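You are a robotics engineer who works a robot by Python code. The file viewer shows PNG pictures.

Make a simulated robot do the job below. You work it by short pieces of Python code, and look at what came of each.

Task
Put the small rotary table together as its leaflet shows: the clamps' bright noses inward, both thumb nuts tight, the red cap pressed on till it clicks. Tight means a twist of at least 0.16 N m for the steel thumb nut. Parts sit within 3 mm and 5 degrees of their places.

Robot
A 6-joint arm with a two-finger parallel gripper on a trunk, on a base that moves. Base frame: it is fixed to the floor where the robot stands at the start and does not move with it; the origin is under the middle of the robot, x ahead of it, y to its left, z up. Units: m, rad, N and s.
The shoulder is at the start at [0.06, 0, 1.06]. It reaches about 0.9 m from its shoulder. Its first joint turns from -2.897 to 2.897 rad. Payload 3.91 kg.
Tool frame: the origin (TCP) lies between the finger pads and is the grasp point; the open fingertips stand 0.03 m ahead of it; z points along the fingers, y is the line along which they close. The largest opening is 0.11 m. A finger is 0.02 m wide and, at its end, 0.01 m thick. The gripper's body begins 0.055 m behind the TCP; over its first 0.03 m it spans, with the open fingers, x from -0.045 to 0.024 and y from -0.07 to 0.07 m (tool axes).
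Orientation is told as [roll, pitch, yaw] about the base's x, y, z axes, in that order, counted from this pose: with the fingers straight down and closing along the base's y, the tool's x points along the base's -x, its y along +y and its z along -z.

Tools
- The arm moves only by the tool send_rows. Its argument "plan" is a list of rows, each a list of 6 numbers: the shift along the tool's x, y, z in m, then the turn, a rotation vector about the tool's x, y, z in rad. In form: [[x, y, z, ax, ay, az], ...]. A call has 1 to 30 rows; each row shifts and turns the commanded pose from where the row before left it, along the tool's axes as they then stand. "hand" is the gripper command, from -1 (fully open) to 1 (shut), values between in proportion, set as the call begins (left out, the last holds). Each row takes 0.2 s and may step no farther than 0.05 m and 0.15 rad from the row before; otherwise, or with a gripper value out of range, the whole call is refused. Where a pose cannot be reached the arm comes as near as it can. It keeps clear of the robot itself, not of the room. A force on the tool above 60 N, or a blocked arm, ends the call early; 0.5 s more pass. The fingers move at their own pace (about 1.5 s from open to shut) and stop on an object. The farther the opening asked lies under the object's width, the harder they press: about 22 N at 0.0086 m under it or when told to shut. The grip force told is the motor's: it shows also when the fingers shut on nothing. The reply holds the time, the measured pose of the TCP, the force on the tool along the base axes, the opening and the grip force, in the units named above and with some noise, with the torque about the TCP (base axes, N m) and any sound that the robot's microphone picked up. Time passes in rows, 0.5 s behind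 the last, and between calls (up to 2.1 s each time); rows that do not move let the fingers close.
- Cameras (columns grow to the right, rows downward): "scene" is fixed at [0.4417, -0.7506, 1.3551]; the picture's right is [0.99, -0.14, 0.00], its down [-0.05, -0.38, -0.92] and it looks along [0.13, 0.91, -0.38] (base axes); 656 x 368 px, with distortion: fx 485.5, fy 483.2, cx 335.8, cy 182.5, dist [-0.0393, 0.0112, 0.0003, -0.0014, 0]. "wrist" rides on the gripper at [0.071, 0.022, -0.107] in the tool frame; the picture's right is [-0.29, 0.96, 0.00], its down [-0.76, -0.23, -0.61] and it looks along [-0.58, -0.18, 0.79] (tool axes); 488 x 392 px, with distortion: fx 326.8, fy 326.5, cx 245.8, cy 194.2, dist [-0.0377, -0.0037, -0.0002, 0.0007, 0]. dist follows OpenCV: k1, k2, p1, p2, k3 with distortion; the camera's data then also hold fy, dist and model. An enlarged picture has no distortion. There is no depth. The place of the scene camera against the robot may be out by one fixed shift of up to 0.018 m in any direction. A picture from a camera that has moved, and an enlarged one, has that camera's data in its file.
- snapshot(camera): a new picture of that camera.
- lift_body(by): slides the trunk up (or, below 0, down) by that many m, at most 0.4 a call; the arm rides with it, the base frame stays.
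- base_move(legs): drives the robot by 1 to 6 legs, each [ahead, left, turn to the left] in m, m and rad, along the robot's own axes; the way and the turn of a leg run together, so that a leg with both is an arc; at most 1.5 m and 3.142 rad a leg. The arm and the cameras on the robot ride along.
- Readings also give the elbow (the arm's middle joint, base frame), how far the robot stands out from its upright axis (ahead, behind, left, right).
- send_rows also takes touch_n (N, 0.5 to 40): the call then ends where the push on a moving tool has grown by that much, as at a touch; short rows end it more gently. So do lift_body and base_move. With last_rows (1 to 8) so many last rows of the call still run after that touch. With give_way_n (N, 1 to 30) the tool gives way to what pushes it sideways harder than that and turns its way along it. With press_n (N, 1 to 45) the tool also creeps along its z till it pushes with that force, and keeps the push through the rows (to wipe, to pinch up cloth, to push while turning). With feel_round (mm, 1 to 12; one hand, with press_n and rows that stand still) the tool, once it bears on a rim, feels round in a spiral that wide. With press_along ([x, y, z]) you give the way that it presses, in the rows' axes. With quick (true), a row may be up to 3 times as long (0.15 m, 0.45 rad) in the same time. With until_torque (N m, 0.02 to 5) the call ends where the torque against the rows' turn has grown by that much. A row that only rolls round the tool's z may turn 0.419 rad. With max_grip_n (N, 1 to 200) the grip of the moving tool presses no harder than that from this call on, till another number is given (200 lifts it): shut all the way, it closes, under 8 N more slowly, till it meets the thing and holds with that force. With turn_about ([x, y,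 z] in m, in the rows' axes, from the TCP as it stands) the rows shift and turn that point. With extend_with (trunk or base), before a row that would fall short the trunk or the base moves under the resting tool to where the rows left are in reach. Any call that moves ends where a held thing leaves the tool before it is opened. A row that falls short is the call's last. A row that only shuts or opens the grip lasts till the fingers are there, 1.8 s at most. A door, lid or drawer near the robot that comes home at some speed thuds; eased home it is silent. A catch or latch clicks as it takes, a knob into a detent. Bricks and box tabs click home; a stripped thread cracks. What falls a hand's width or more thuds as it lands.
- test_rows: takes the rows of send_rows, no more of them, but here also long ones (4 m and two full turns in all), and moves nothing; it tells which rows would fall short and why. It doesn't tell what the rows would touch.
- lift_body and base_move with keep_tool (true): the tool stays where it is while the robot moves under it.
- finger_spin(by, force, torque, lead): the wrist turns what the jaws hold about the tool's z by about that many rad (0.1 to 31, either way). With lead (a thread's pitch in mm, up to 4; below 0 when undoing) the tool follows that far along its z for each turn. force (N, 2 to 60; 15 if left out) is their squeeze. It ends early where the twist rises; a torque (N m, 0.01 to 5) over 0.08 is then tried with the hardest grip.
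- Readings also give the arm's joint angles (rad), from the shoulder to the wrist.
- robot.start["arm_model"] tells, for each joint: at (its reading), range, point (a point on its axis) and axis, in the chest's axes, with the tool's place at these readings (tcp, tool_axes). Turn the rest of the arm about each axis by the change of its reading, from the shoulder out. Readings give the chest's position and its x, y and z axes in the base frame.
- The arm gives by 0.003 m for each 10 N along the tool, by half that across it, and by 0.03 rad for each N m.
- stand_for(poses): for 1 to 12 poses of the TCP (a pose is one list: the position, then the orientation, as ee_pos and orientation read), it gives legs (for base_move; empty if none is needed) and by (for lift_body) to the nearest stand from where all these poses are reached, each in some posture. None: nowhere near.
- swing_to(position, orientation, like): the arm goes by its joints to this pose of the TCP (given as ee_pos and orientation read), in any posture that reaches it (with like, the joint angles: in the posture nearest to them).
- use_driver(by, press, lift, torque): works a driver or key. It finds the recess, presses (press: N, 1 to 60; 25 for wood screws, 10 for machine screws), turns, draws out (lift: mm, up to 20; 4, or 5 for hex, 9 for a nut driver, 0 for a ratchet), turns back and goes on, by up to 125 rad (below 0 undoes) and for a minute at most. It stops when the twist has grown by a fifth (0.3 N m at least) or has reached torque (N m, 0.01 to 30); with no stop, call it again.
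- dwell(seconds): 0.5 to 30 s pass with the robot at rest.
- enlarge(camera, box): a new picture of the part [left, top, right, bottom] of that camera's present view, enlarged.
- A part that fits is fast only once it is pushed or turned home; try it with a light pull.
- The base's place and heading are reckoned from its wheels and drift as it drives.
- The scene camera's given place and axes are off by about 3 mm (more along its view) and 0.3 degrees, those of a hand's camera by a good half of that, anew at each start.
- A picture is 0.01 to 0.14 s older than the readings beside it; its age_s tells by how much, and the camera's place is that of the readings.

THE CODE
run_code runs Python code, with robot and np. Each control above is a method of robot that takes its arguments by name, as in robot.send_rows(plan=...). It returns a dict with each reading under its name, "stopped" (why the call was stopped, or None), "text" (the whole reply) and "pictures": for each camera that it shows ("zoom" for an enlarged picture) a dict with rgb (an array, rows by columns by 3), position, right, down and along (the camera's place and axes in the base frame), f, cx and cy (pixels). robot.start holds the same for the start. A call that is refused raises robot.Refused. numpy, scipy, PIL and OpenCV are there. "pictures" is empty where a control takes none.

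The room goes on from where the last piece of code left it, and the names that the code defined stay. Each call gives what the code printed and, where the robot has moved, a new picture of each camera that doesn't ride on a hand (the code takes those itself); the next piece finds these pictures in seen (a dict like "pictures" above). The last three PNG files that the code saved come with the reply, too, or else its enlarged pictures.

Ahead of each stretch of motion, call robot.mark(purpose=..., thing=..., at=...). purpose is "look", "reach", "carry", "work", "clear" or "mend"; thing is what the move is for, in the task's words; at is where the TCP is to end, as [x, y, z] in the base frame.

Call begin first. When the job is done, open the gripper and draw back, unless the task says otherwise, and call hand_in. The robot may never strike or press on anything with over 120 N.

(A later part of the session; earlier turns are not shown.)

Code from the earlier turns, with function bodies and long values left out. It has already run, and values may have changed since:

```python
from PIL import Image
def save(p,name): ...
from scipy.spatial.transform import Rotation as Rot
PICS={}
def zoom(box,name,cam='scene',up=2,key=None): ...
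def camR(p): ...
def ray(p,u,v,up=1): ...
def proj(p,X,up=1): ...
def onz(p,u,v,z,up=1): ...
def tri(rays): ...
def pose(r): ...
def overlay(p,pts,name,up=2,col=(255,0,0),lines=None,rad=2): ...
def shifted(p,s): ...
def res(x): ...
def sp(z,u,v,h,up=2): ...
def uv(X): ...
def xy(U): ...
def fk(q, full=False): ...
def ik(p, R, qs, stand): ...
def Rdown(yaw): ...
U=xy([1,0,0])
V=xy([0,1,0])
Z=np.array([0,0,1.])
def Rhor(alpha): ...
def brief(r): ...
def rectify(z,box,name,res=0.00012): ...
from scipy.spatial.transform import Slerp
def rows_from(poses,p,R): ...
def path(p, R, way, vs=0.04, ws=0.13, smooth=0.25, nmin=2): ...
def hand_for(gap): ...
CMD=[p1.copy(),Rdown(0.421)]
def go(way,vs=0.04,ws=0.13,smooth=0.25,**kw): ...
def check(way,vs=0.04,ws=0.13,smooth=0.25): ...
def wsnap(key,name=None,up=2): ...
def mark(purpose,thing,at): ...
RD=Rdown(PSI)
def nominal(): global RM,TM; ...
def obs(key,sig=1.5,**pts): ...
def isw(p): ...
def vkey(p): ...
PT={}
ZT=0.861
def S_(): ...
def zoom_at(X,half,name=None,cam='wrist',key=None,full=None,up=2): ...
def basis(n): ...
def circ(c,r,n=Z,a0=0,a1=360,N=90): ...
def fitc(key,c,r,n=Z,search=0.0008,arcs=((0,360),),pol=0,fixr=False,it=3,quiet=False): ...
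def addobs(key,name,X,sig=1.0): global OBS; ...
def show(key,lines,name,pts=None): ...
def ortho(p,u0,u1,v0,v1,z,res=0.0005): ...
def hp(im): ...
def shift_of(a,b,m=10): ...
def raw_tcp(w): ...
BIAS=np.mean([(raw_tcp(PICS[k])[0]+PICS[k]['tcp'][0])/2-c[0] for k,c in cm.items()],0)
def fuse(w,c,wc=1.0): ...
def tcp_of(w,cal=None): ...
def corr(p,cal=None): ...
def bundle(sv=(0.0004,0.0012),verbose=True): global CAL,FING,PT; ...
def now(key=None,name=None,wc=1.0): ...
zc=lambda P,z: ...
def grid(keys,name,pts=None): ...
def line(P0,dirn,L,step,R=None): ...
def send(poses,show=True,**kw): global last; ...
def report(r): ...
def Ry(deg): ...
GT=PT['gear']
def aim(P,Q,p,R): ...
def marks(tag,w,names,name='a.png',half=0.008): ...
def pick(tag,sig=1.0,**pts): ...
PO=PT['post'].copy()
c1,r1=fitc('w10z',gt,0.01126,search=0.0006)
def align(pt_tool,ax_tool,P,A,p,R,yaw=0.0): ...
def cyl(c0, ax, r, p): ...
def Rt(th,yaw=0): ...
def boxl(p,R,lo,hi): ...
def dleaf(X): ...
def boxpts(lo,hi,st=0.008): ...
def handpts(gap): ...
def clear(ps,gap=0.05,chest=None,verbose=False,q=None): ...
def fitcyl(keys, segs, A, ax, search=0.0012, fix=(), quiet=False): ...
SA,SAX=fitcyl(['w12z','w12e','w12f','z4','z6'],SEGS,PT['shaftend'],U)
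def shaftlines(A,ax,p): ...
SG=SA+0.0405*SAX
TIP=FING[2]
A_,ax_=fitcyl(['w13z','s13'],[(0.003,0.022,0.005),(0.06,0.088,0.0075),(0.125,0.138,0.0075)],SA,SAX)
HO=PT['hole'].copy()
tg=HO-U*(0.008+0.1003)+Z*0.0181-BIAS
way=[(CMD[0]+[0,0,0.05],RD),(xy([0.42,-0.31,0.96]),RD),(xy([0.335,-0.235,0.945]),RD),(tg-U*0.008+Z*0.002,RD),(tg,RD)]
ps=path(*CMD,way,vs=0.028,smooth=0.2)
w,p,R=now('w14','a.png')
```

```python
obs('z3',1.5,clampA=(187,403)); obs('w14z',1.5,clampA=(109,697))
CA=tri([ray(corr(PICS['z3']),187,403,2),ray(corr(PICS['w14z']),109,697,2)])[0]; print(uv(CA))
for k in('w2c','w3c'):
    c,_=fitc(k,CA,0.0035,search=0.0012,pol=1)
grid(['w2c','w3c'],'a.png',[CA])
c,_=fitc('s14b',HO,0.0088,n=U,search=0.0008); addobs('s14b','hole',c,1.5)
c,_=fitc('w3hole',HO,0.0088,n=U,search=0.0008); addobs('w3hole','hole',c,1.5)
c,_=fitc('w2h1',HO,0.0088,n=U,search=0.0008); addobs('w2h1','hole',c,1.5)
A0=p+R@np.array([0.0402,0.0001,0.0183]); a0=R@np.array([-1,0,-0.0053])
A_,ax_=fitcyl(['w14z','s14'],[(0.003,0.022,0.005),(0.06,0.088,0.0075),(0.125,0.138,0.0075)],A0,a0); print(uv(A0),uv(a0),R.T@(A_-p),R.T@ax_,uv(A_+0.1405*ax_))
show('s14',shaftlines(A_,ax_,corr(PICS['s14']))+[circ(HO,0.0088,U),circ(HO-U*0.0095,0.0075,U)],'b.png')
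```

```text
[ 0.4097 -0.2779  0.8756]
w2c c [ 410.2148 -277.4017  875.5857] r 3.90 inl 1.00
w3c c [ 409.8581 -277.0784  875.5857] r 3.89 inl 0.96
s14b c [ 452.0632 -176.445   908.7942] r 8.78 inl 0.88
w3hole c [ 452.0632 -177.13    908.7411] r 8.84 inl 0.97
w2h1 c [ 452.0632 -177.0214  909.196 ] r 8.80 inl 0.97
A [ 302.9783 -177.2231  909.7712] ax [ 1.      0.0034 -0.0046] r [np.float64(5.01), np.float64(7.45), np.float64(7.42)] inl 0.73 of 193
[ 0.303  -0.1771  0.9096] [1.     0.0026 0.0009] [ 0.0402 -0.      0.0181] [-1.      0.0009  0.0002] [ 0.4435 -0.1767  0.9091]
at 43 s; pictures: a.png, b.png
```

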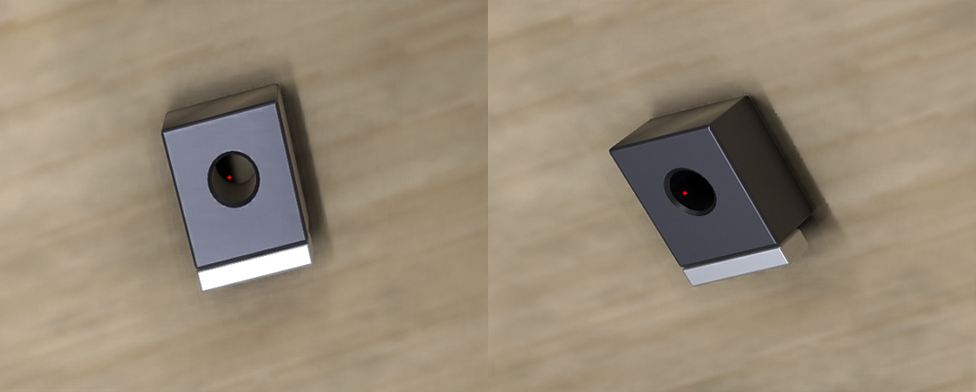

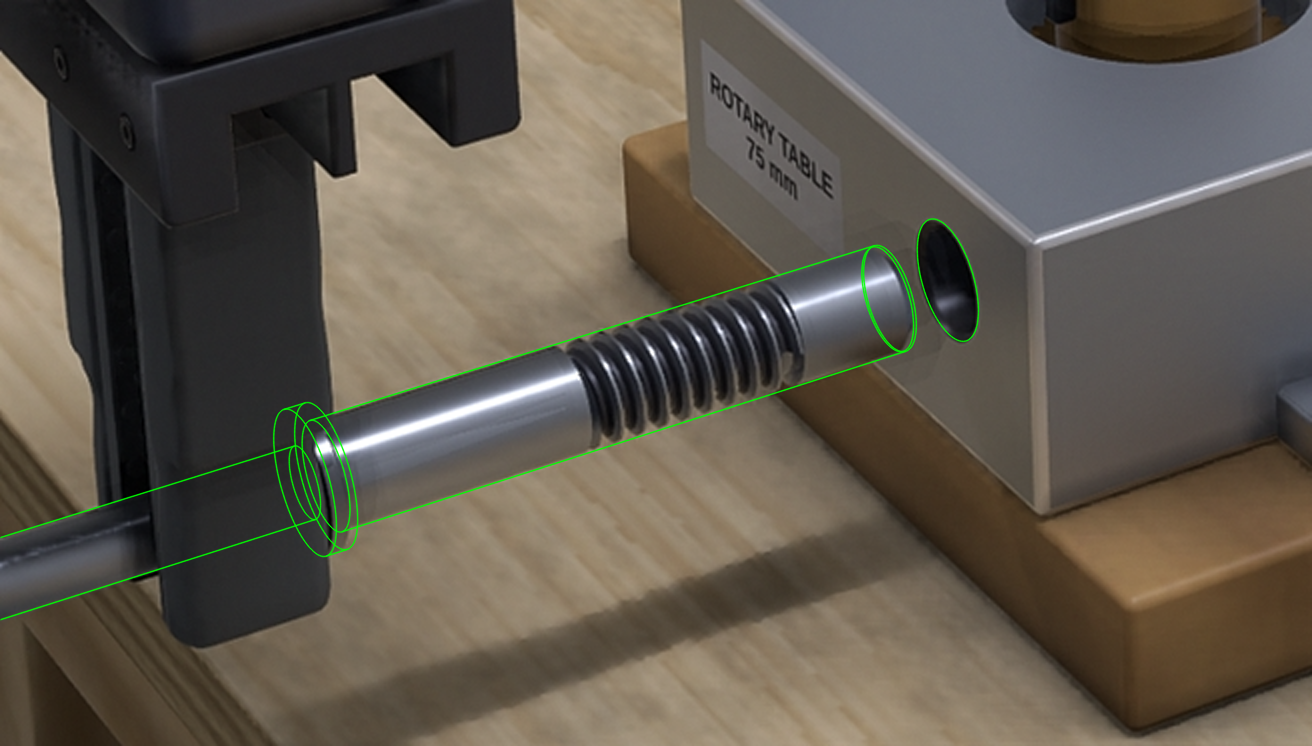

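```python
for k in('w2c','w3c'):
    c,_=fitc(k,CA,0.0039,search=0.0012,pol=1,quiet=True); addobs(k,'clampA',c,1.5)
bundle(verbose=False); p,R=tcp_of(w); HO=PT['hole'].copy()
print('hole',uv(HO),'clampA',uv(PT['clampA']),'studs',uv(PT['stud2']-PT['stud1']),'vs cmd',uv(p-CMD[0]))
A_,ax_=fitcyl(['w14z','s14'],[(0.003,0.022,0.005),(0.06,0.088,0.0075),(0.125,0.138,0.0075)],p+R@np.array([0.0402,0,0.0181]),-R[:,0]); E_=A_+0.1405*ax_; print('end',uv(E_))
dd=uv(PT['stud2']-PT['stud1']); hy=np.arctan2(dd[1],dd[0])+np.pi/4; print('housing yaw',hy)
HU=U*np.cos(hy)+V*np.sin(hy)
P0,Q0=align(R.T@(E_-p),R.T@ax_,HO-HU*0.004,HU,p,R); print(uv(P0-CMD[0]),Rot.from_matrix(Q0@CMD[1].T).as_rotvec())
```

```text
cost 33.2 n 137 scene [-0.0006  0.0091 -0.0018 -0.0067 -0.0066 -0.0064] wrist [ 0.0023 -0.0002  0.0007 -0.0039 -0.0021  0.0005] fing [0.0098 0.0008 0.0283]
big [('w2h', 'boltR', [1.9, 4.3]), ('w3p', 'post', [0.7, 3.2])]
hole [ 0.4519 -0.177   0.9092] clampA [ 0.4101 -0.2775  0.8752] studs [ 0.0761 -0.0762 -0.    ] vs cmd [-0.0012  0.0003 -0.0002]
A [ 303.0261 -176.9282  909.5749] ax [ 1.      0.0032 -0.0044] r [np.float64(5.01), np.float64(7.44), np.float64(7.37)] inl 0.71 of 192
end [ 0.4435 -0.1765  0.909 ]
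housing yaw -0.0005692727132228237
[ 0.0043 -0.0002 -0.0002] [ 0.0018 -0.004  -0.0037]
at 43 s; pictures: none, as the robot has not moved
```

```python
Qh=Slerp([0,1],Rot.from_matrix(np.array([CMD[1],Q0])))(0.5).as_matrix(); dR=Qh@CMD[1].T
P0=CMD[0]+(HO-HU*0.004-dR@(E_-p)-p)
mark('work','worm shaft',HO-U*0.0145+Z*0.018)
ps=[(P0,Qh)]+line(P0,HU,0.092,0.005,Qh)
r=send(ps,touch_n=8)
zoom_at(HO-U*0.01,0.05,'c.png',cam='scene',key='s15');
```

```text
t: 47.7; orientation: [-0.002, -0.006, 0.43]; wrist_force: [-0.5, -0.3, -1.7]; torque: [-0.03, 0.05, 0.01]; finger_gap: 0.0094; grasp_force: 22.0; joint angles: [-0.595, 0.443, 0.0, 1.962, -0.005, 0.735, 0.592]; stopped in row 20: the force on the tool changed by as much as was asked; the commanded pose now lies on the row's line, as far along as the tool got | uv [ 0.4369 -0.177   0.9265] | chest z 1.0599
at 48 s; pictures: scene, c.png
```

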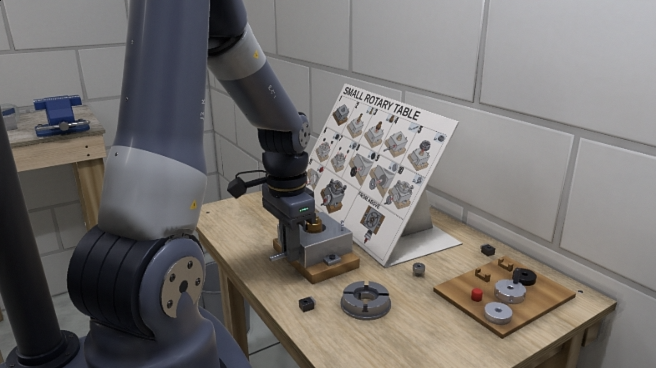

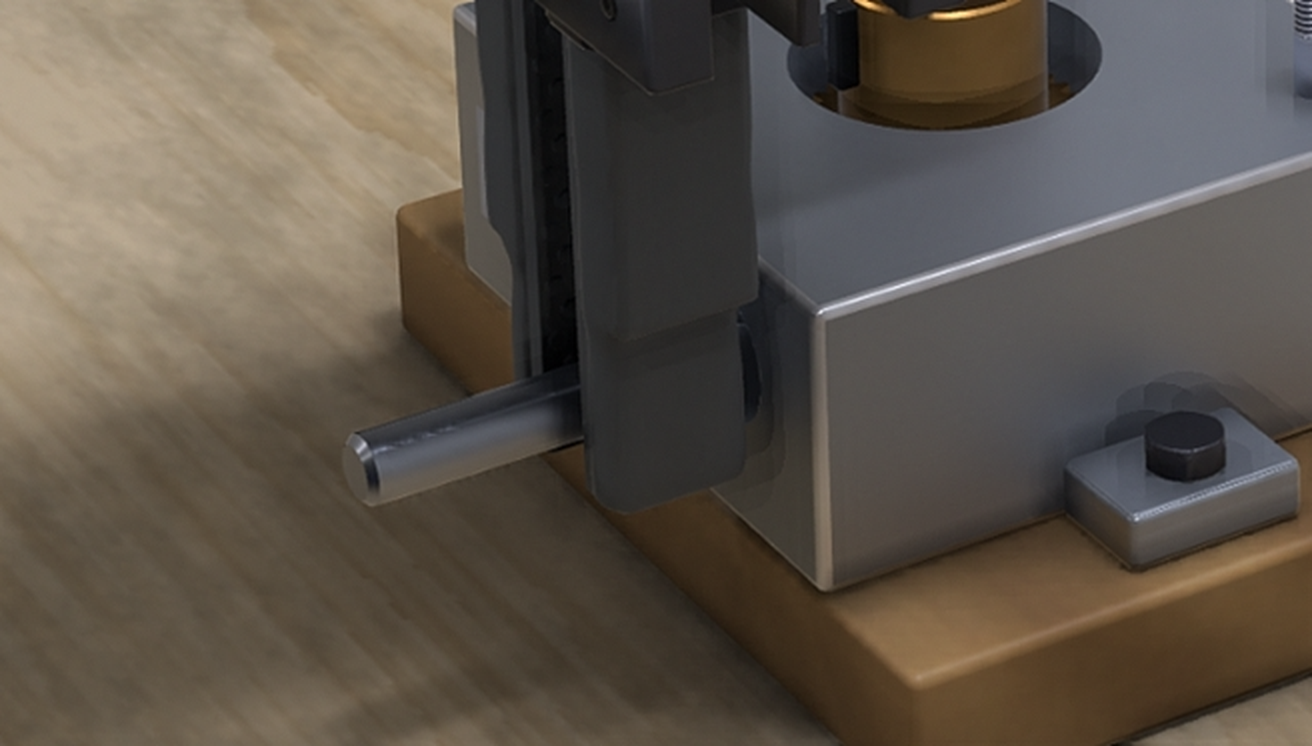

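```python
t2=corr(PICS['w2t']); s3=corr(PICS['z3'])
# slot corners on the top face seen in both views
prs=[((887,159),(753,572)),((936,162),(757,527))]
for a,b in prs: pass
TC=xy([0.4985,-0.326,0.885])
for zt in(0.883,0.885,0.887):
    print(zt)
    for k in('w2t','w6t','w3t'): fitc(k,zc(TC,zt),0.037,search=0.003,pol=-1,it=4)
    fitc('z3',zc(TC,zt),0.037,search=0.003,arcs=((0,130),),it=4)
```

```text
0.883
w2t c [ 498.0659 -323.396   883.    ] r 37.33 inl 0.93
w6t c [ 497.5805 -323.4435  883.    ] r 37.30 inl 0.58
w3t c [ 497.4048 -323.3338  883.    ] r 36.92 inl 0.55
z3 c [ 497.7371 -323.2066  883.    ] r 37.54 inl 0.89
0.885
w2t c [ 497.15   -322.9369  885.    ] r 37.10 inl 0.93
w6t c [ 498.2816 -325.9817  885.    ] r 37.11 inl 0.17
w3t c [ 498.9157 -326.9965  885.    ] r 37.33 inl 0.31
z3 c [ 496.0173 -325.4761  885.    ] r 37.38 inl 0.89
0.887
w2t c [ 496.2337 -322.4776  887.    ] r 36.88 inl 0.93
w6t c [ 498.1518 -326.2365  887.    ] r 37.84 inl 0.24
w3t c [ 498.7239 -325.9305  887.    ] r 37.04 inl 0.17
z3 c [ 494.9636 -331.6019  887.    ] r 41.01 inl 0.41
at 48 s; pictures: none, as the robot has not moved
```

```python
TC=xy([0.4979,-0.3233,0.8832])
for k in('w2t','w6t','z3'):
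    c,_=fitc(k,TC,0.0373,search=0.001,pol=-1 if k!='z3' else 0,arcs=((0,360),) if k!='z3' else ((0,130),)); addobs(k,'table',c,2)
for zz in(0.871,0.873,0.875): c,_=fitc('w2t',zc(TC,zz),0.016,search=0.0015,pol=1,arcs=((100,420),))
im1=ortho(corr(PICS['w2t']),.45,.546,-.371,-.275,0.8832,0.00015); im2=ortho(corr(PICS['w2t']),.474,.522,-.347,-.299,0.873,0.000075)
Image.fromarray(np.hstack([im1[:640,:640],im2[:640,:640]])).save('a.png')
show('z3',[circ(zc(TC,.8832),.0373),circ(zc(TC,.873),.016),circ(zc(TC,.873),.021),circ(zc(TC,ZT),.0415),circ(zc(TC,ZT+.005),.0415),circ(zc(TC,ZT),.0155)],'b.png')
```

```text
w2t c [ 497.9732 -323.3509  883.2   ] r 37.31 inl 0.94
w6t c [ 497.5295 -323.2914  883.2   ] r 37.28 inl 0.60
z3 c [ 497.5498 -323.4493  883.2   ] r 37.54 inl 0.93
w2t c [ 499.4549 -324.0773  871.    ] r 16.01 inl 0.61
w2t c [ 498.5439 -323.623   873.    ] r 15.93 inl 0.98
w2t c [ 497.6516 -323.1764  875.    ] r 15.84 inl 0.98
at 48 s; pictures: a.png, b.png
```

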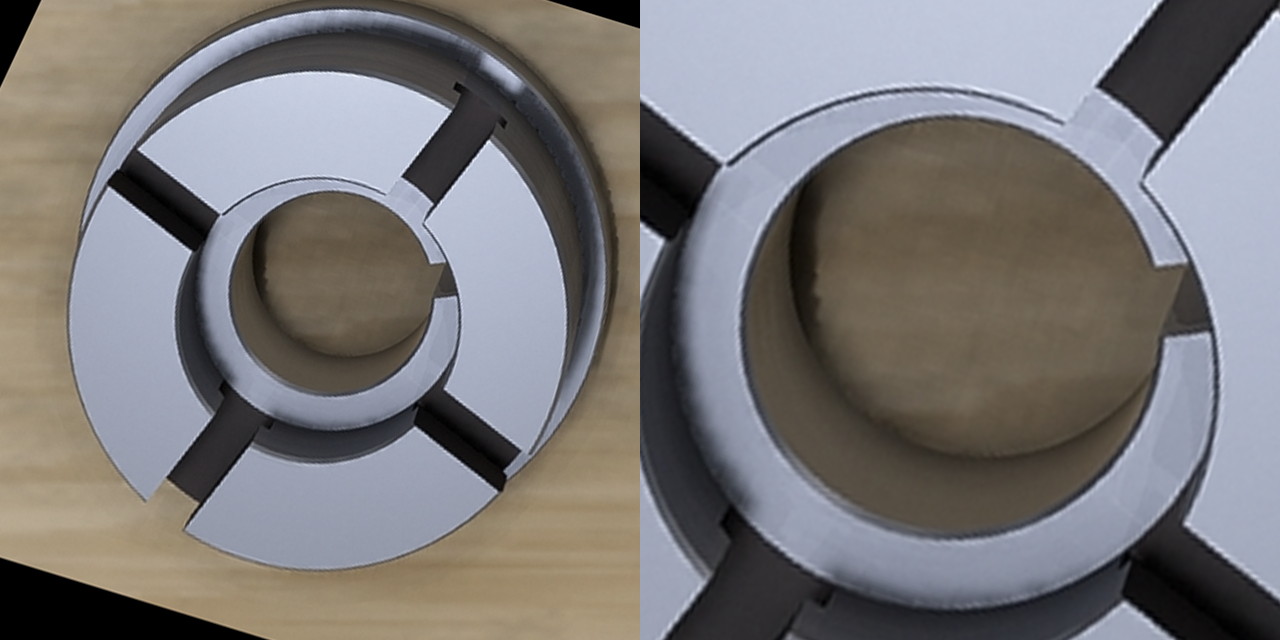

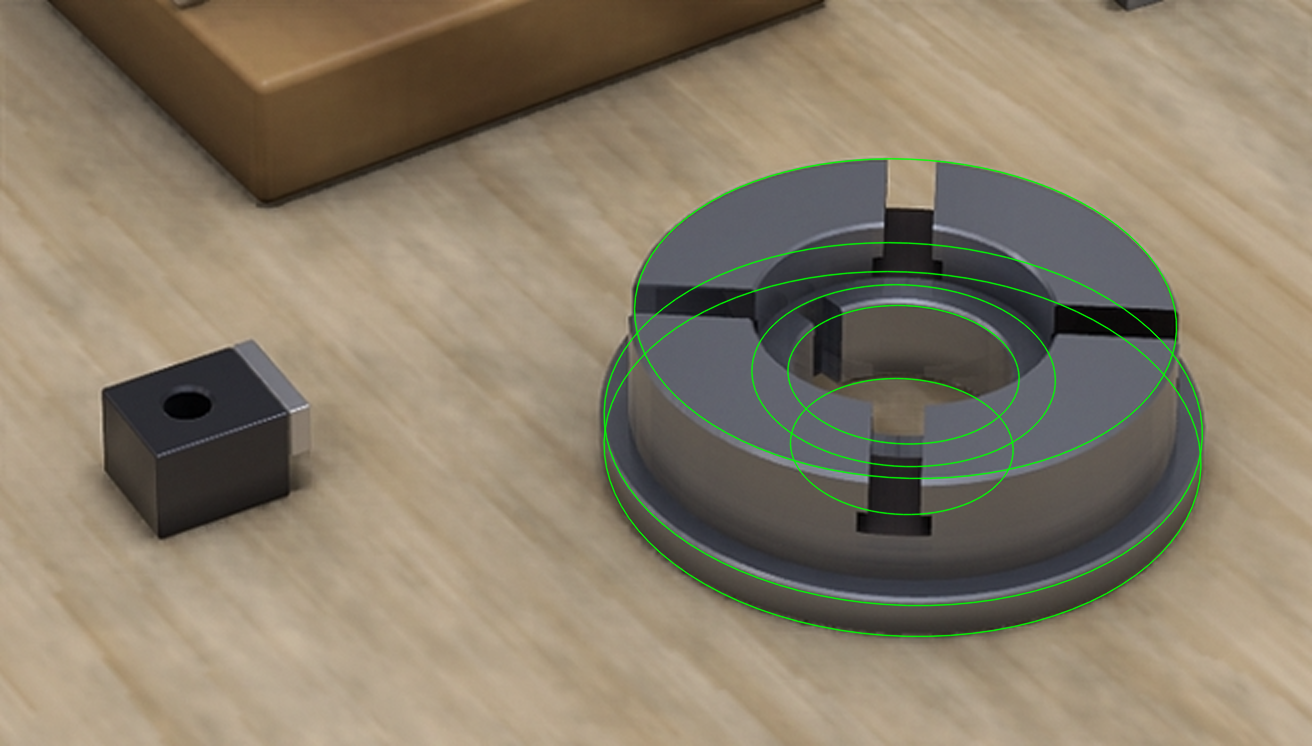

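```python
def leave(dirn=Z): return [(CMD[0]+np.array(dirn)*0.0002*i,CMD[1]) for i in(1,2)]
def depart(way,dirn=Z,**kw):
    l=leave(dirn); return l+path(*l[-1],way,**kw)
mark('clear','worm shaft',CMD[0]+[0,0,0.05])
way=[(CMD[0]+[0,0,0.035]-U*0.004,RD),(xy([0.445,-0.22,1.0]),Ry(-15)),(zc(TC,0.975),Ry(-78)),(zc(TC,0.955),Ry(-82.6))]
ps=depart(way,vs=0.03,ws=0.14); print(np.array([uv(q[0]) for q in ps])); clear(ps,0.1)
mark('reach','slotted table',zc(TC,0.897))
r=send(ps,hand=hand_for(0.10))
w,p,R=now('w16','a.png'); zoom_at(TC,0.05,'b.png',key='w16z',full=w); zoom_at(HO+U*0.01+Z*0.01,0.05,'c.png',cam='scene',key='s16'); zoom_at(PO-Z*0.01,0.025,None,cam='scene',key='s16k');
```

```text
[[ 0.4377 -0.1774  0.9279]
 [ 0.4377 -0.1774  0.9281]
 [ 0.4367 -0.1774  0.9368]
 [ 0.4363 -0.1831  0.9589]
 [ 0.4391 -0.1975  0.98  ]
 [ 0.4447 -0.2158  0.9929]
 [ 0.4507 -0.231   0.9969]
 [ 0.457  -0.2434  0.9943]
 [ 0.4633 -0.2557  0.9914]
 [ 0.4696 -0.2681  0.9884]
 [ 0.4759 -0.2804  0.9854]
 [ 0.4822 -0.2927  0.9824]
 [ 0.4885 -0.305   0.9794]
 [ 0.4942 -0.316   0.9738]
 [ 0.4979 -0.3233  0.9638]
 [ 0.4979 -0.3233  0.955 ]]
16 rows; clear: leaflet-hand 0.078 leaflet-forearm 0.185 wall 0.301 table 0.038 ikerr 0.0000 q end [-0.12  0.39  1.91 -0.    0.84  1.55]
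t: 52.4; orientation: [0.002, 0.0, -1.015]; wrist_force: [0.5, 0.1, -0.1]; torque: [0.01, 0.02, 0.02]; finger_gap: 0.0996; grasp_force: 0.1; joint angles: [-0.12, 0.391, 0.0, 1.916, 0.0, 0.833, 1.555] | uv [ 0.4976 -0.3225  0.9547] | chest z 1.0599
tcp uv [ 0.4969 -0.3235  0.9548] vs cmd mm [-1.0098 -0.2243 -0.2118] rot mrad [ 1.0125 -1.5298 -0.0691]
at 52 s; pictures: scene, a.png, b.png, c.png
```

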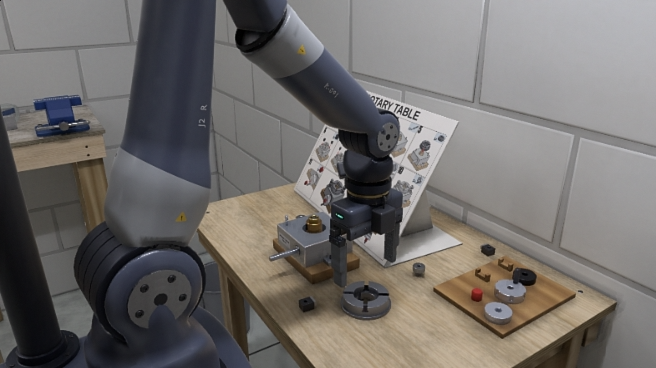

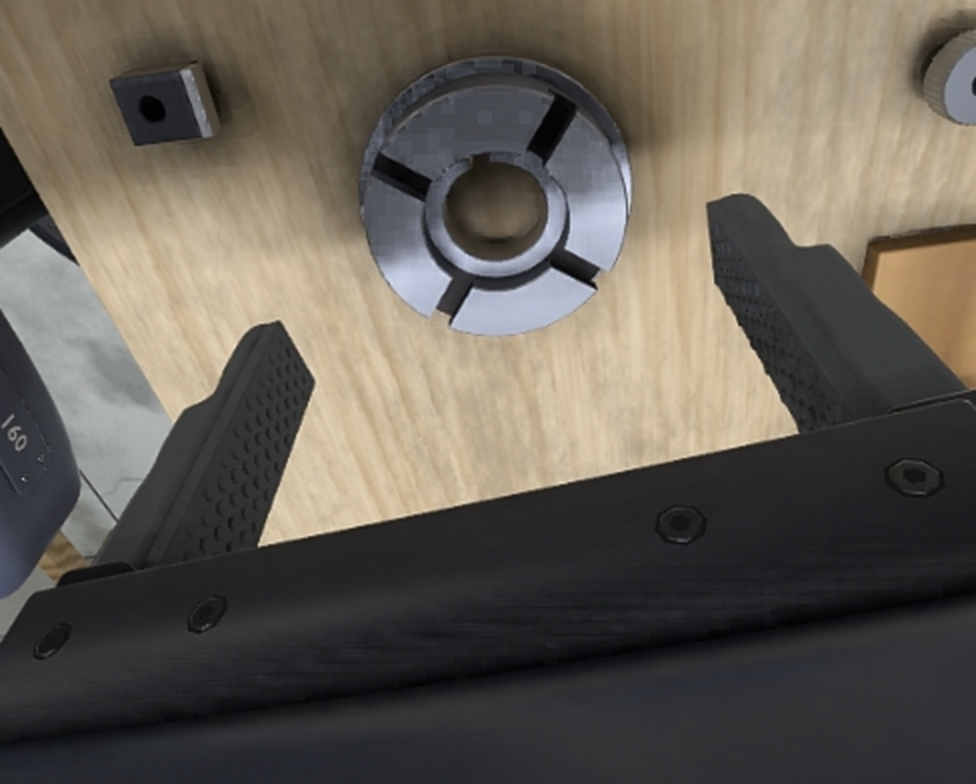

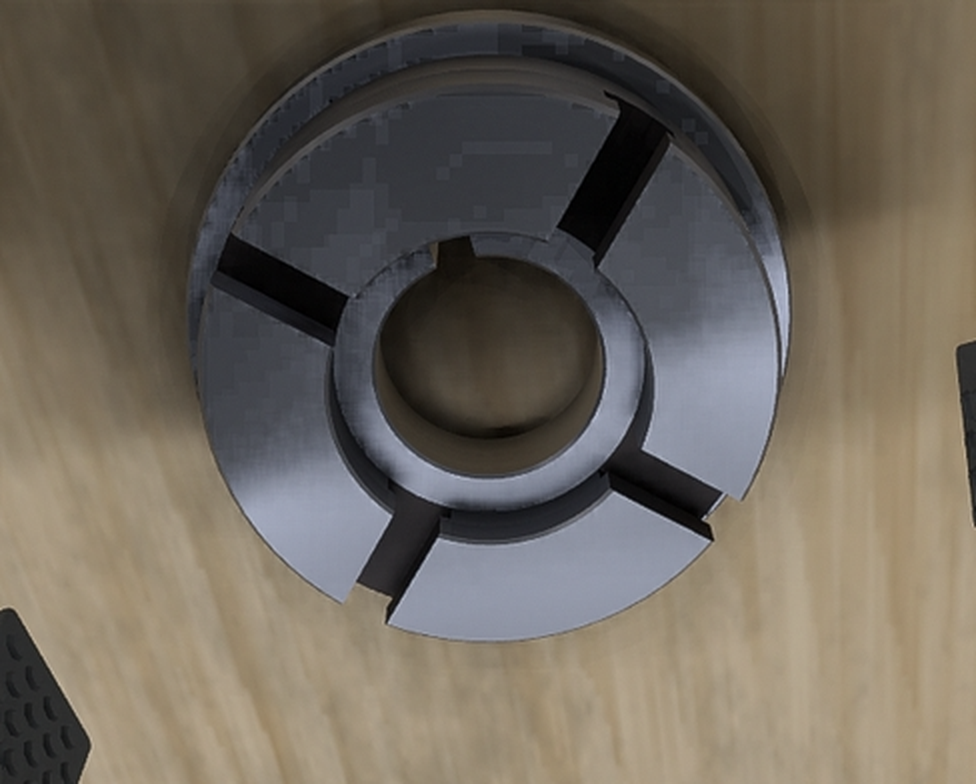

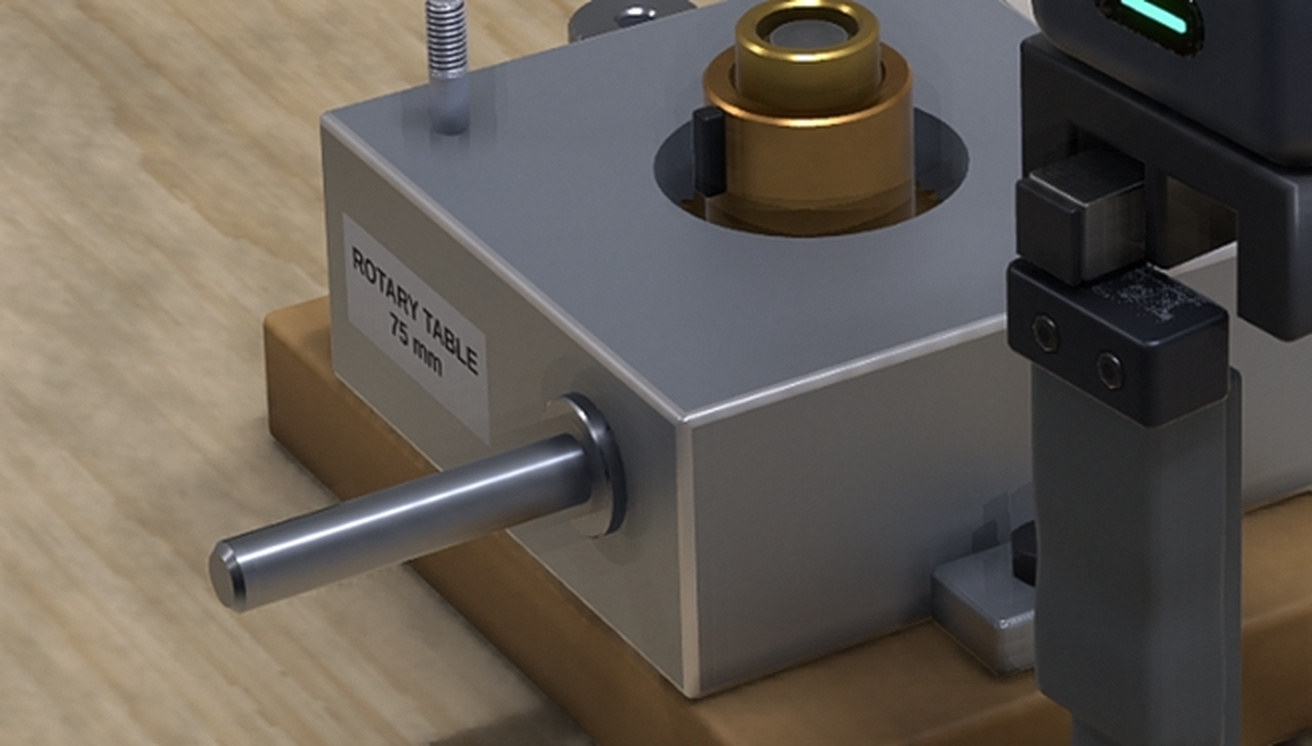

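```python
c,_=fitc('w16z',TC,0.0373,search=0.0012,arcs=((170,400),)); addobs('w16z','table',c,2)
zoom_at(PT['clampA'],0.022,None,key='w16c',full=w)
c2,_=fitc('w16c',PT['clampA'],0.0033,search=0.0012,pol=1)
TIP=FING[2]; print(uv(c),uv(p))
r=go([(aim(zc(c,ZT+0.008+TIP),CMD[1],p,R)[0],CMD[1])],vs=0.018)
r=send([tuple(CMD)],hand=1.0)
w,p,R=now('w17'); zoom_at(TC,0.05,'b.png',key='w17z',full=w)
TT,_=fitc('w17z',TC,0.0373,search=0.0012,arcs=((225,330),(60,135)),fixr=True); print(R.T@(TT-p))
Tb,_=fitc('w17z',zc(TC,0.8742),0.0159,search=0.0012,arcs=((130,420),),pol=1); print(R.T@(Tb-p))
def keybox(c,ang):
    er=U*np.cos(ang)+V*np.sin(ang); Rk=np.array([er,np.cross(Z,er),Z]).T
    return boxl(zc(c,0),Rk,(0.0148,-0.002,0.9265),(0.018,0.002,0.9385))
show('s16k',keybox(PO,np.pi)+[circ(zc(PO,0.9405),0.0145)],'a.png')
```

```text
w16z c [ 497.7859 -323.4187  883.2   ] r 37.34 inl 0.73
w16c c [ 410.2536 -277.6352  875.2318] r 3.32 inl 0.76
[ 0.4978 -0.3234  0.8832] [ 0.4969 -0.3235  0.9548]
t: 53.8; orientation: [0.0, 0.0, -1.014]; wrist_force: [0.4, 1.1, 0.1]; torque: [-0.02, 0.01, 0.03]; finger_gap: 0.0996; grasp_force: 0.1; joint angles: [-0.12, 0.539, 0.0, 1.951, 0.0, 0.649, 1.555] | uv [ 0.4964 -0.3235  0.8972] | chest z 1.0597
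t: 55.5; orientation: [0.0, -0.001, -1.014]; wrist_force: [0.9, 0.0, -0.2]; mean force: [0.05, -0.15, 0.22]; torque: [-0.04, 0.02, 0.02]; finger_gap: 0.0759; grasp_force: 22.2; joint angles: [-0.124, 0.539, 0.0, 1.951, -0.002, 0.651, 1.56] | uv [ 0.4967 -0.323   0.8973] | chest z 1.0597
tcp uv [ 0.4972 -0.323   0.8971] vs cmd mm [-1.5927  0.2329 -0.4211] rot mrad [-0.5506 -1.0667  0.128 ]
w17z c [ 497.0584 -323.2186  883.2   ] r 37.30 inl 0.47
[-0.0002 -0.0002  0.0139]
w17z c [ 497.1533 -322.981   874.2   ] r 15.36 inl 0.71
[ 0.     -0.0001  0.0229]
at 56 s; pictures: scene, b.png, a.png
```

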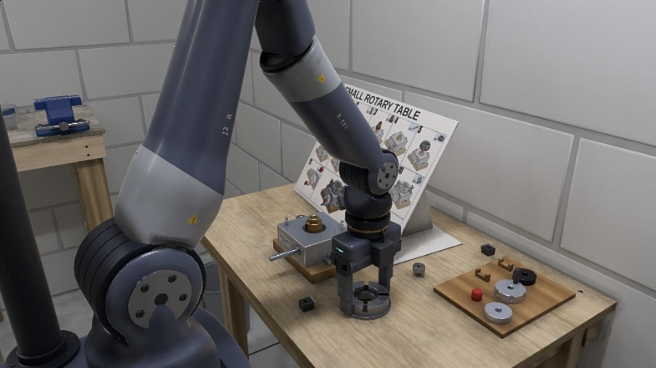

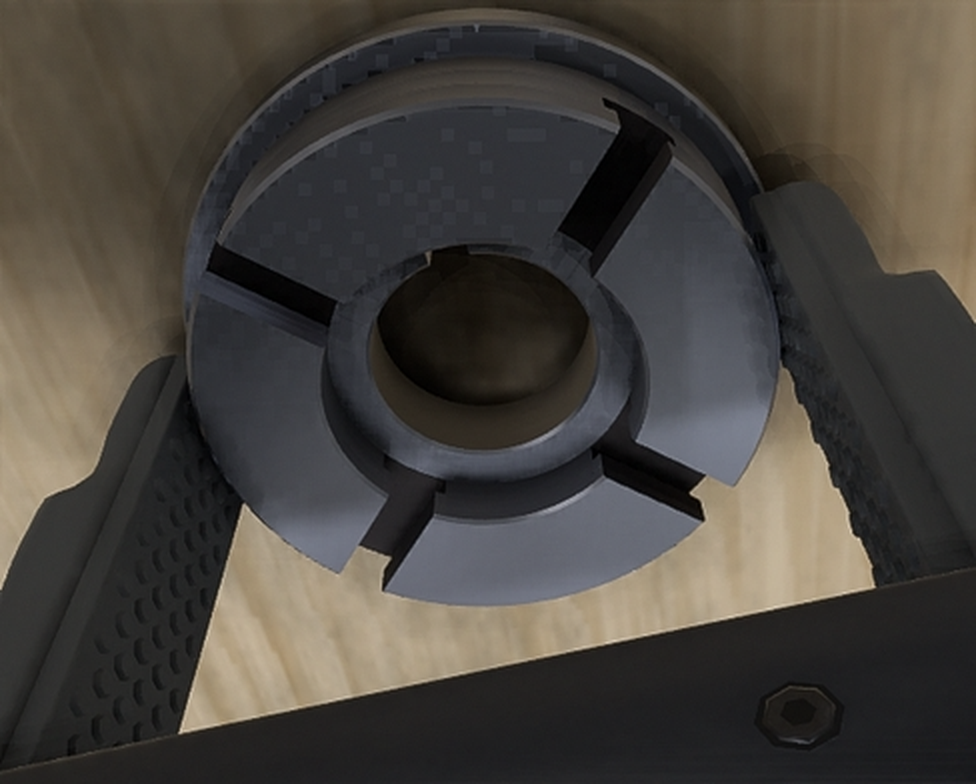

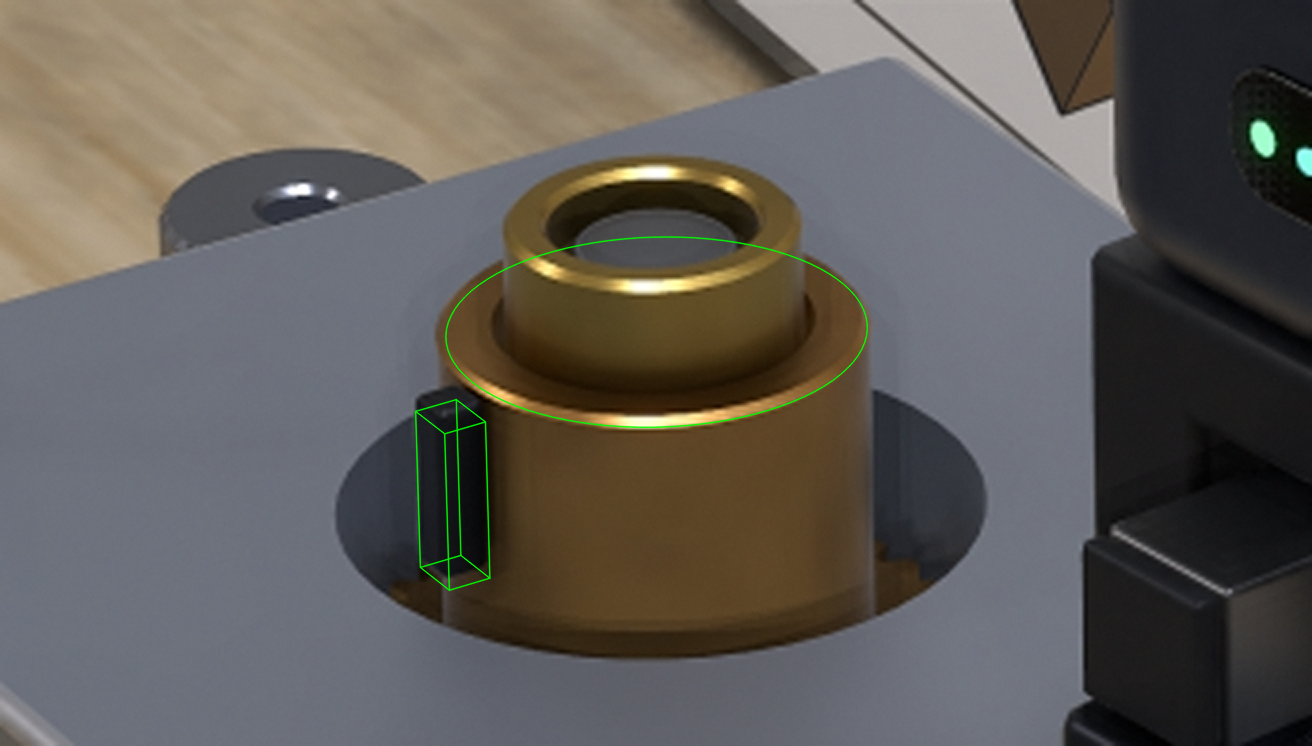

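```python
def ang(X,c): k=uv(X)-uv(c); return np.degrees(np.arctan2(k[1],k[0])), np.hypot(k[0],k[1])*1000
z_=corr(PICS['w17z'])
A1=[ang(onz(z_,*q,0.8832,2),TT) for q in((340,574),(385,591),(703,520),(737,486))]; print(A1)
A2=[ang(onz(z_,*q,0.8832,2),TT) for q in((390,494),(436,514),(604,474),(636,442))]; print(A2)
z_=corr(PICS['w16z']); A3=[ang(onz(z_,*q,0.8832,2),c) for q in((343,604),(387,624),(713,541),(742,501))]; print(A3)
print('keyway',[ang(onz(z_,*q,0.8742,2),c) for q in((434,264),(474,254))])
for zk in(0.001,0.0015,0.002): print(zk,ang(onz(corr(PICS['w8g']),584,226,GT[2]-zk,2),GT), ang(onz(corr(PICS['w10z']),551,411,c1[2]-zk,2),c1))
```

```text
[(np.float64(-133.24034495830497), np.float64(37.422130711465)), (np.float64(-122.0908605522402), np.float64(37.35860435328483)), (np.float64(-43.171038724263326), np.float64(37.532490681840734)), (np.float64(-32.27208052993558), np.float64(38.141981867532515))]
[(np.float64(-137.58719961989055), np.float64(20.649807850734746)), (np.float64(-117.52637640442512), np.float64(20.81743784061466)), (np.float64(-46.861659567196824), np.float64(20.98896321914863)), (np.float64(-29.2471648751032), np.float64(21.873757808407376))]
[(np.float64(-133.09766767638064), np.float64(37.49386688655254)), (np.float64(-122.3271047284817), np.float64(37.526580459609974)), (np.float64(-43.2687893746724), np.float64(37.71674535004257)), (np.float64(-32.593508986115864), np.float64(37.72772164027949))]
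keyway [(np.float64(106.75594060335106), np.float64(16.08649083528658)), (np.float64(87.54230370080192), np.float64(15.839259555391855))]
0.001 (np.float64(38.64356407634039), np.float64(16.689463784520992)) (np.float64(-177.6095602569457), np.float64(16.97430632139272))
0.0015 (np.float64(38.346602372357424), np.float64(16.521156059447957)) (np.float64(-177.94418080231483), np.float64(16.754142499701423))
0.002 (np.float64(38.04353619364877), np.float64(16.35330127163622)) (np.float64(-178.28770077166982), np.float64(16.534565339888488))
at 56 s; pictures: none, as the robot has not moved
```

```python
p17,R17=p.copy(),R.copy()
mark('carry','slotted table',zc(PO,0.9635))
tg=zc(PO,0.9485+0.0361+0.001)-BIAS
way=[(CMD[0]+[0,0,0.05],Ry(-78)),(xy([0.499,-0.285,1.008]),Ry(-55)),(tg+[0,0,0.024],Ry(0)),(tg,Ry(2))]
ps=path(*CMD,way,vs=0.025,ws=0.13); print(np.array([uv(q[0]) for q in ps]))
r=send(ps)
w,p,R=now('w18','a.png',wc=0.3); zoom_at(PO+[0,0,0.01],0.05,'b.png',key='w18z',full=w); zoom_at(PO+[0,0,0.005],0.045,'c.png',cam='scene',key='s18');
```

```text
[[ 0.4988 -0.3232  0.9058]
 [ 0.4988 -0.3229  0.9284]
 [ 0.4988 -0.3181  0.9512]
 [ 0.4989 -0.308   0.9717]
 [ 0.499  -0.2955  0.9909]
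 [ 0.4993 -0.2812  1.0038]
 [ 0.4999 -0.264   1.0083]
 [ 0.5006 -0.2456  1.0086]
 [ 0.5014 -0.2271  1.0088]
 [ 0.5021 -0.2087  1.0091]
 [ 0.5029 -0.1902  1.0094]
 [ 0.5037 -0.1717  1.0096]
 [ 0.5043 -0.1562  1.006 ]
 [ 0.5046 -0.1481  0.9942]
 [ 0.5046 -0.1481  0.986 ]]
t: 59.6; orientation: [-0.001, -0.001, 0.463]; wrist_force: [0.5, -0.2, -5.4]; torque: [0.0, 0.0, 0.02]; finger_gap: 0.0759; grasp_force: 22.4; joint angles: [-0.564, 0.469, 0.0, 1.674, 0.0, 0.997, 0.522] | uv [ 0.5026 -0.149   0.9863] | chest z 1.0597
tcp uv [ 0.5022 -0.1489  0.9865] vs cmd mm [-2.4022 -0.7829  0.4686] rot mrad [ 2.0411 -1.5071 -0.4261]
at 60 s; pictures: scene, a.png, b.png, c.png
```

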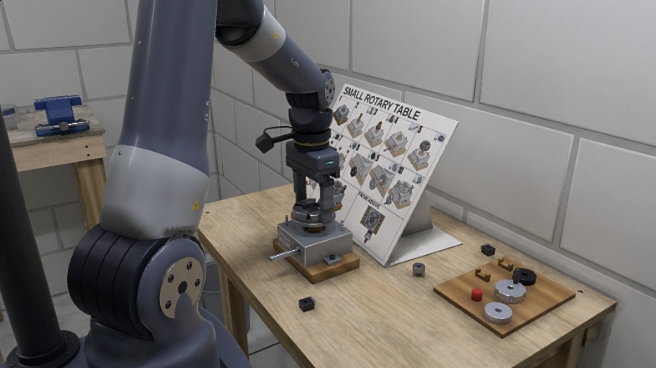

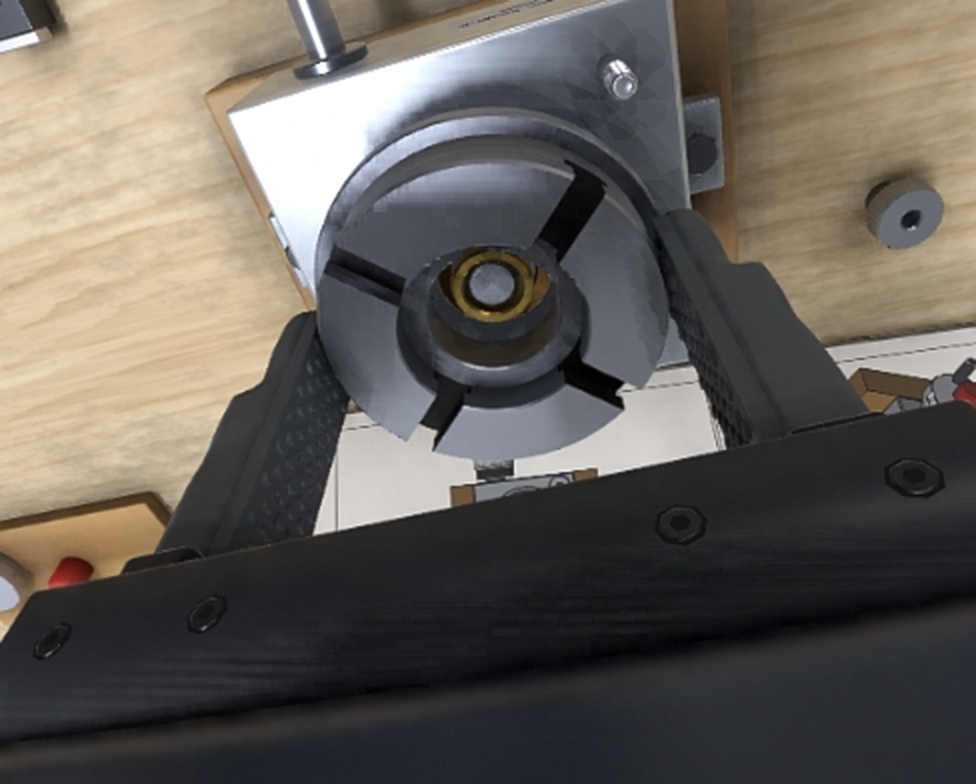

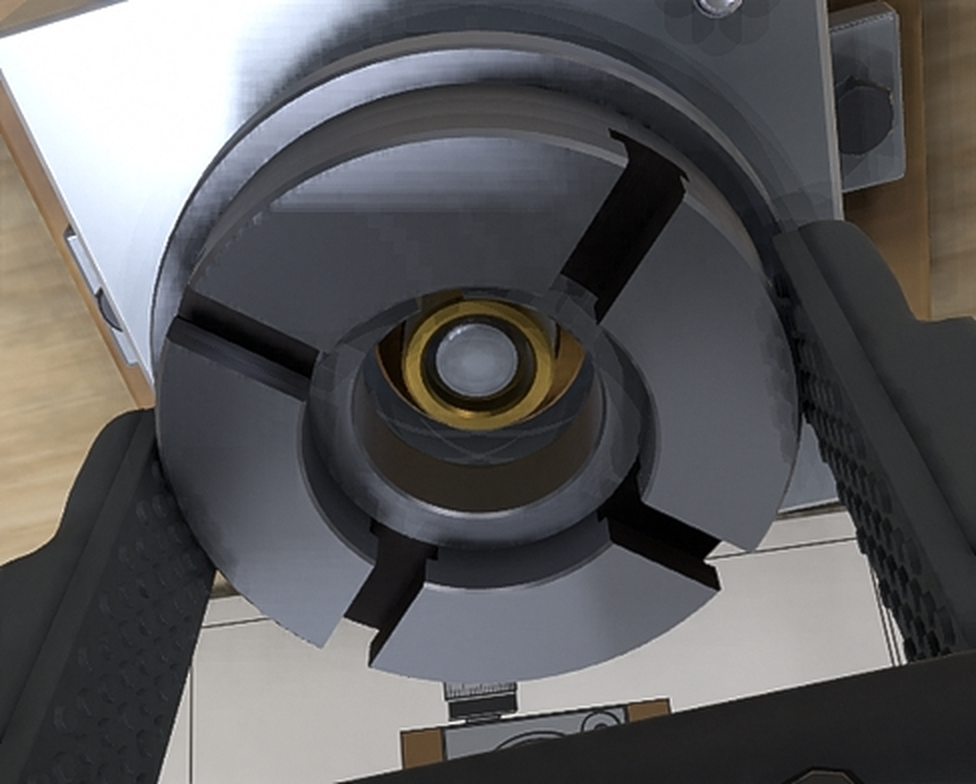

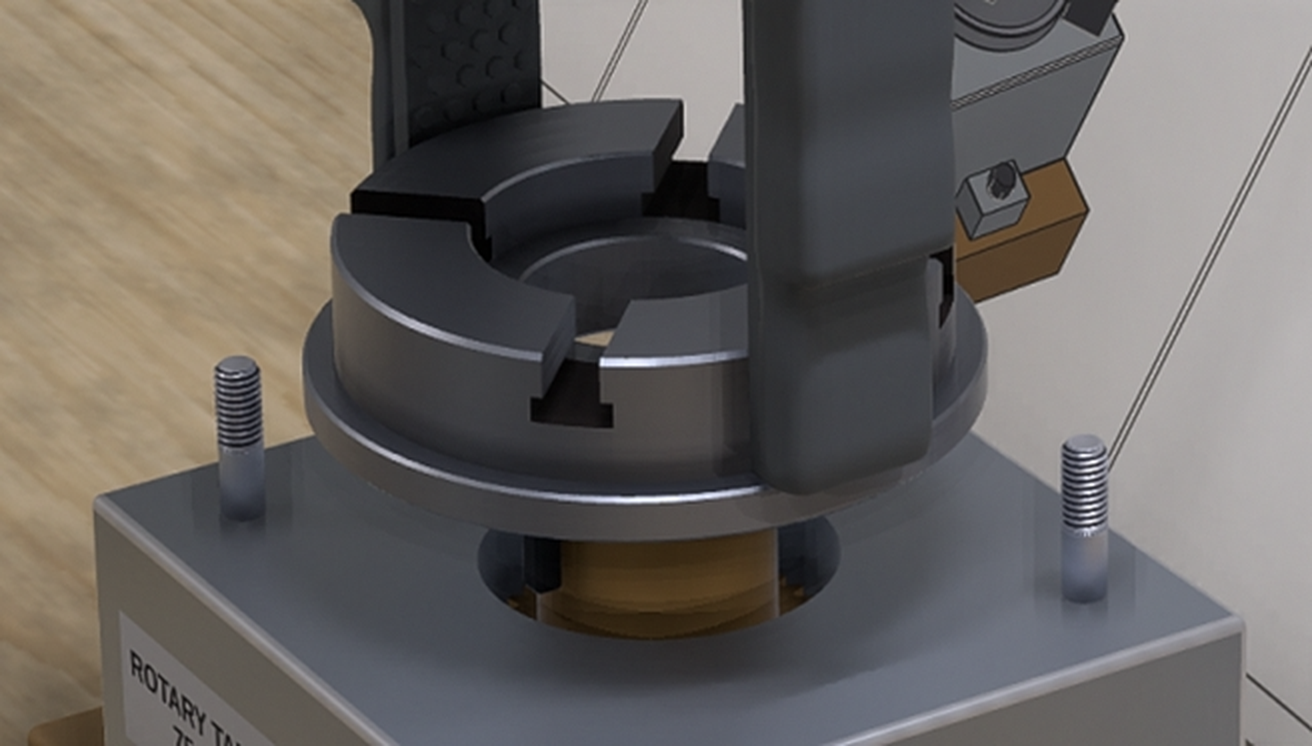

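```python
marks('w18',w,['stud1','post','nut2'],half=0.009)
tt=p+R@np.array([0,-0.0002,0.0139])
T1,_=fitc('w18z',tt,0.0373,search=0.001,arcs=((-38,38),(142,218)),fixr=True); print(R.T@(T1-p))
z_=corr(PICS['w18z']); print([ang(onz(z_,*q,T1[2],2),T1) for q in((321,649),(368,666),(719,589),(753,552))])
```

```text
w18z c [ 502.7684 -148.7376  972.5598] r 37.30 inl 0.50
[-0.0005  0.0001  0.0139]
[(np.float64(-49.44906928379663), np.float64(37.65591260669379)), (np.float64(-38.9114343998414), np.float64(37.34748104125611)), (np.float64(41.45347920187026), np.float64(37.13823035299697)), (np.float64(52.207386168145085), np.float64(37.40674549298402))]
at 60 s; pictures: a.png
```

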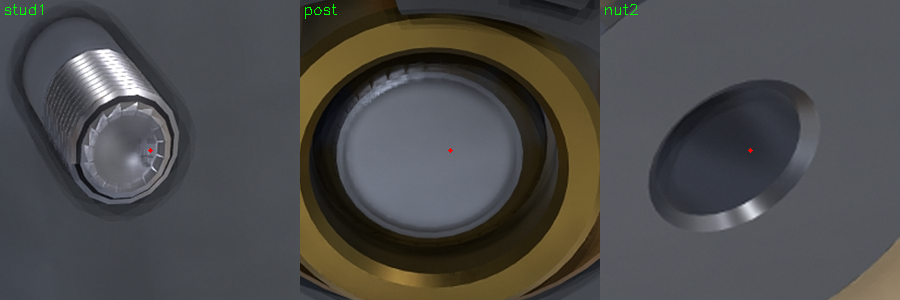

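```python
pick('w18',stud1=(124,152),post=(430,157),nut2=(735,155))
obs('s18',1.5,stud1=(237,363),stud2=(1084,442))
bundle(verbose=False); PO=PT['post'].copy(); PO[:2]=(PT['post'][:2]+PT['pocket'][:2])/2
p,R=tcp_of(w); print('vs cmd',uv(p-CMD[0]),'PO',uv(PO))
def intool(key,q,zt):
    z_=corr(PICS[key]); pt,Rt=tcp_of(PICS[key]); o,d=ray(z_,*q,2); o=Rt.T@(o-pt); d=Rt.T@d; return o+d*(zt-o[2])/d[2]
for a,b in zip(((340,574),(385,591),(703,520),(737,486)),((321,649),(368,666),(719,589),(753,552))): print(intool('w17z',a,0.0139)*1000,intool('w18z',b,0.0139)*1000)
tt=p+R@np.array([0,-0.0002,0.0139])
T1,_=fitc('w18z',tt,0.0373,search=0.001,arcs=((-38,38),(142,218)),fixr=True)
ax=R17.T@(-Z); TB=T1+R@ax*0.0222; print(uv(TB),uv(R@ax))
show('s18',[circ(T1,0.0373,R@ax),circ(TB,0.042,R@ax),circ(TB+Z*0.0055,0.042,R@ax),circ(zc(PO,0.9272),0.0226)],'a.png')
show('w18z',[circ(T1,0.0373,R@ax),circ(T1,0.021,R@ax),circ(TB,0.042,R@ax),circ(TB,0.0154,R@ax),circ(TB+Z*0.013,0.0154,R@ax),circ(zc(PO,0.9495),0.0097)],'b.png')
```

```text
cost 39.4 n 152 scene [-0.0006  0.0091 -0.0019 -0.0069 -0.0067 -0.0061] wrist [ 0.0023 -0.0002  0.0007 -0.0035 -0.0019  0.0005] fing [0.0098 0.0008 0.0284]
big [('w2h', 'boltR', [2.0, 4.5]), ('w3p', 'post', [0.7, 3.7])]
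vs cmd [-0.0022  0.0003  0.0001] PO [ 0.5038 -0.1482  0.9473]
[-23.9012 -29.092   13.9   ] [-23.9606 -29.3292  13.9   ]
[-28.9908 -23.9166  13.9   ] [-28.7005 -24.332   13.9   ]
[-29.122   23.6537  13.9   ] [-29.0736  23.7066  13.9   ]
[-24.4846  29.1701  13.9   ] [-24.3423  28.8425  13.9   ]
w18z c [ 502.9652 -147.7032  972.2051] r 37.30 inl 0.50
[ 0.503  -0.1477  0.95  ] [ 0.0008  0.0002 -1.    ]
at 60 s; pictures: a.png, b.png
```

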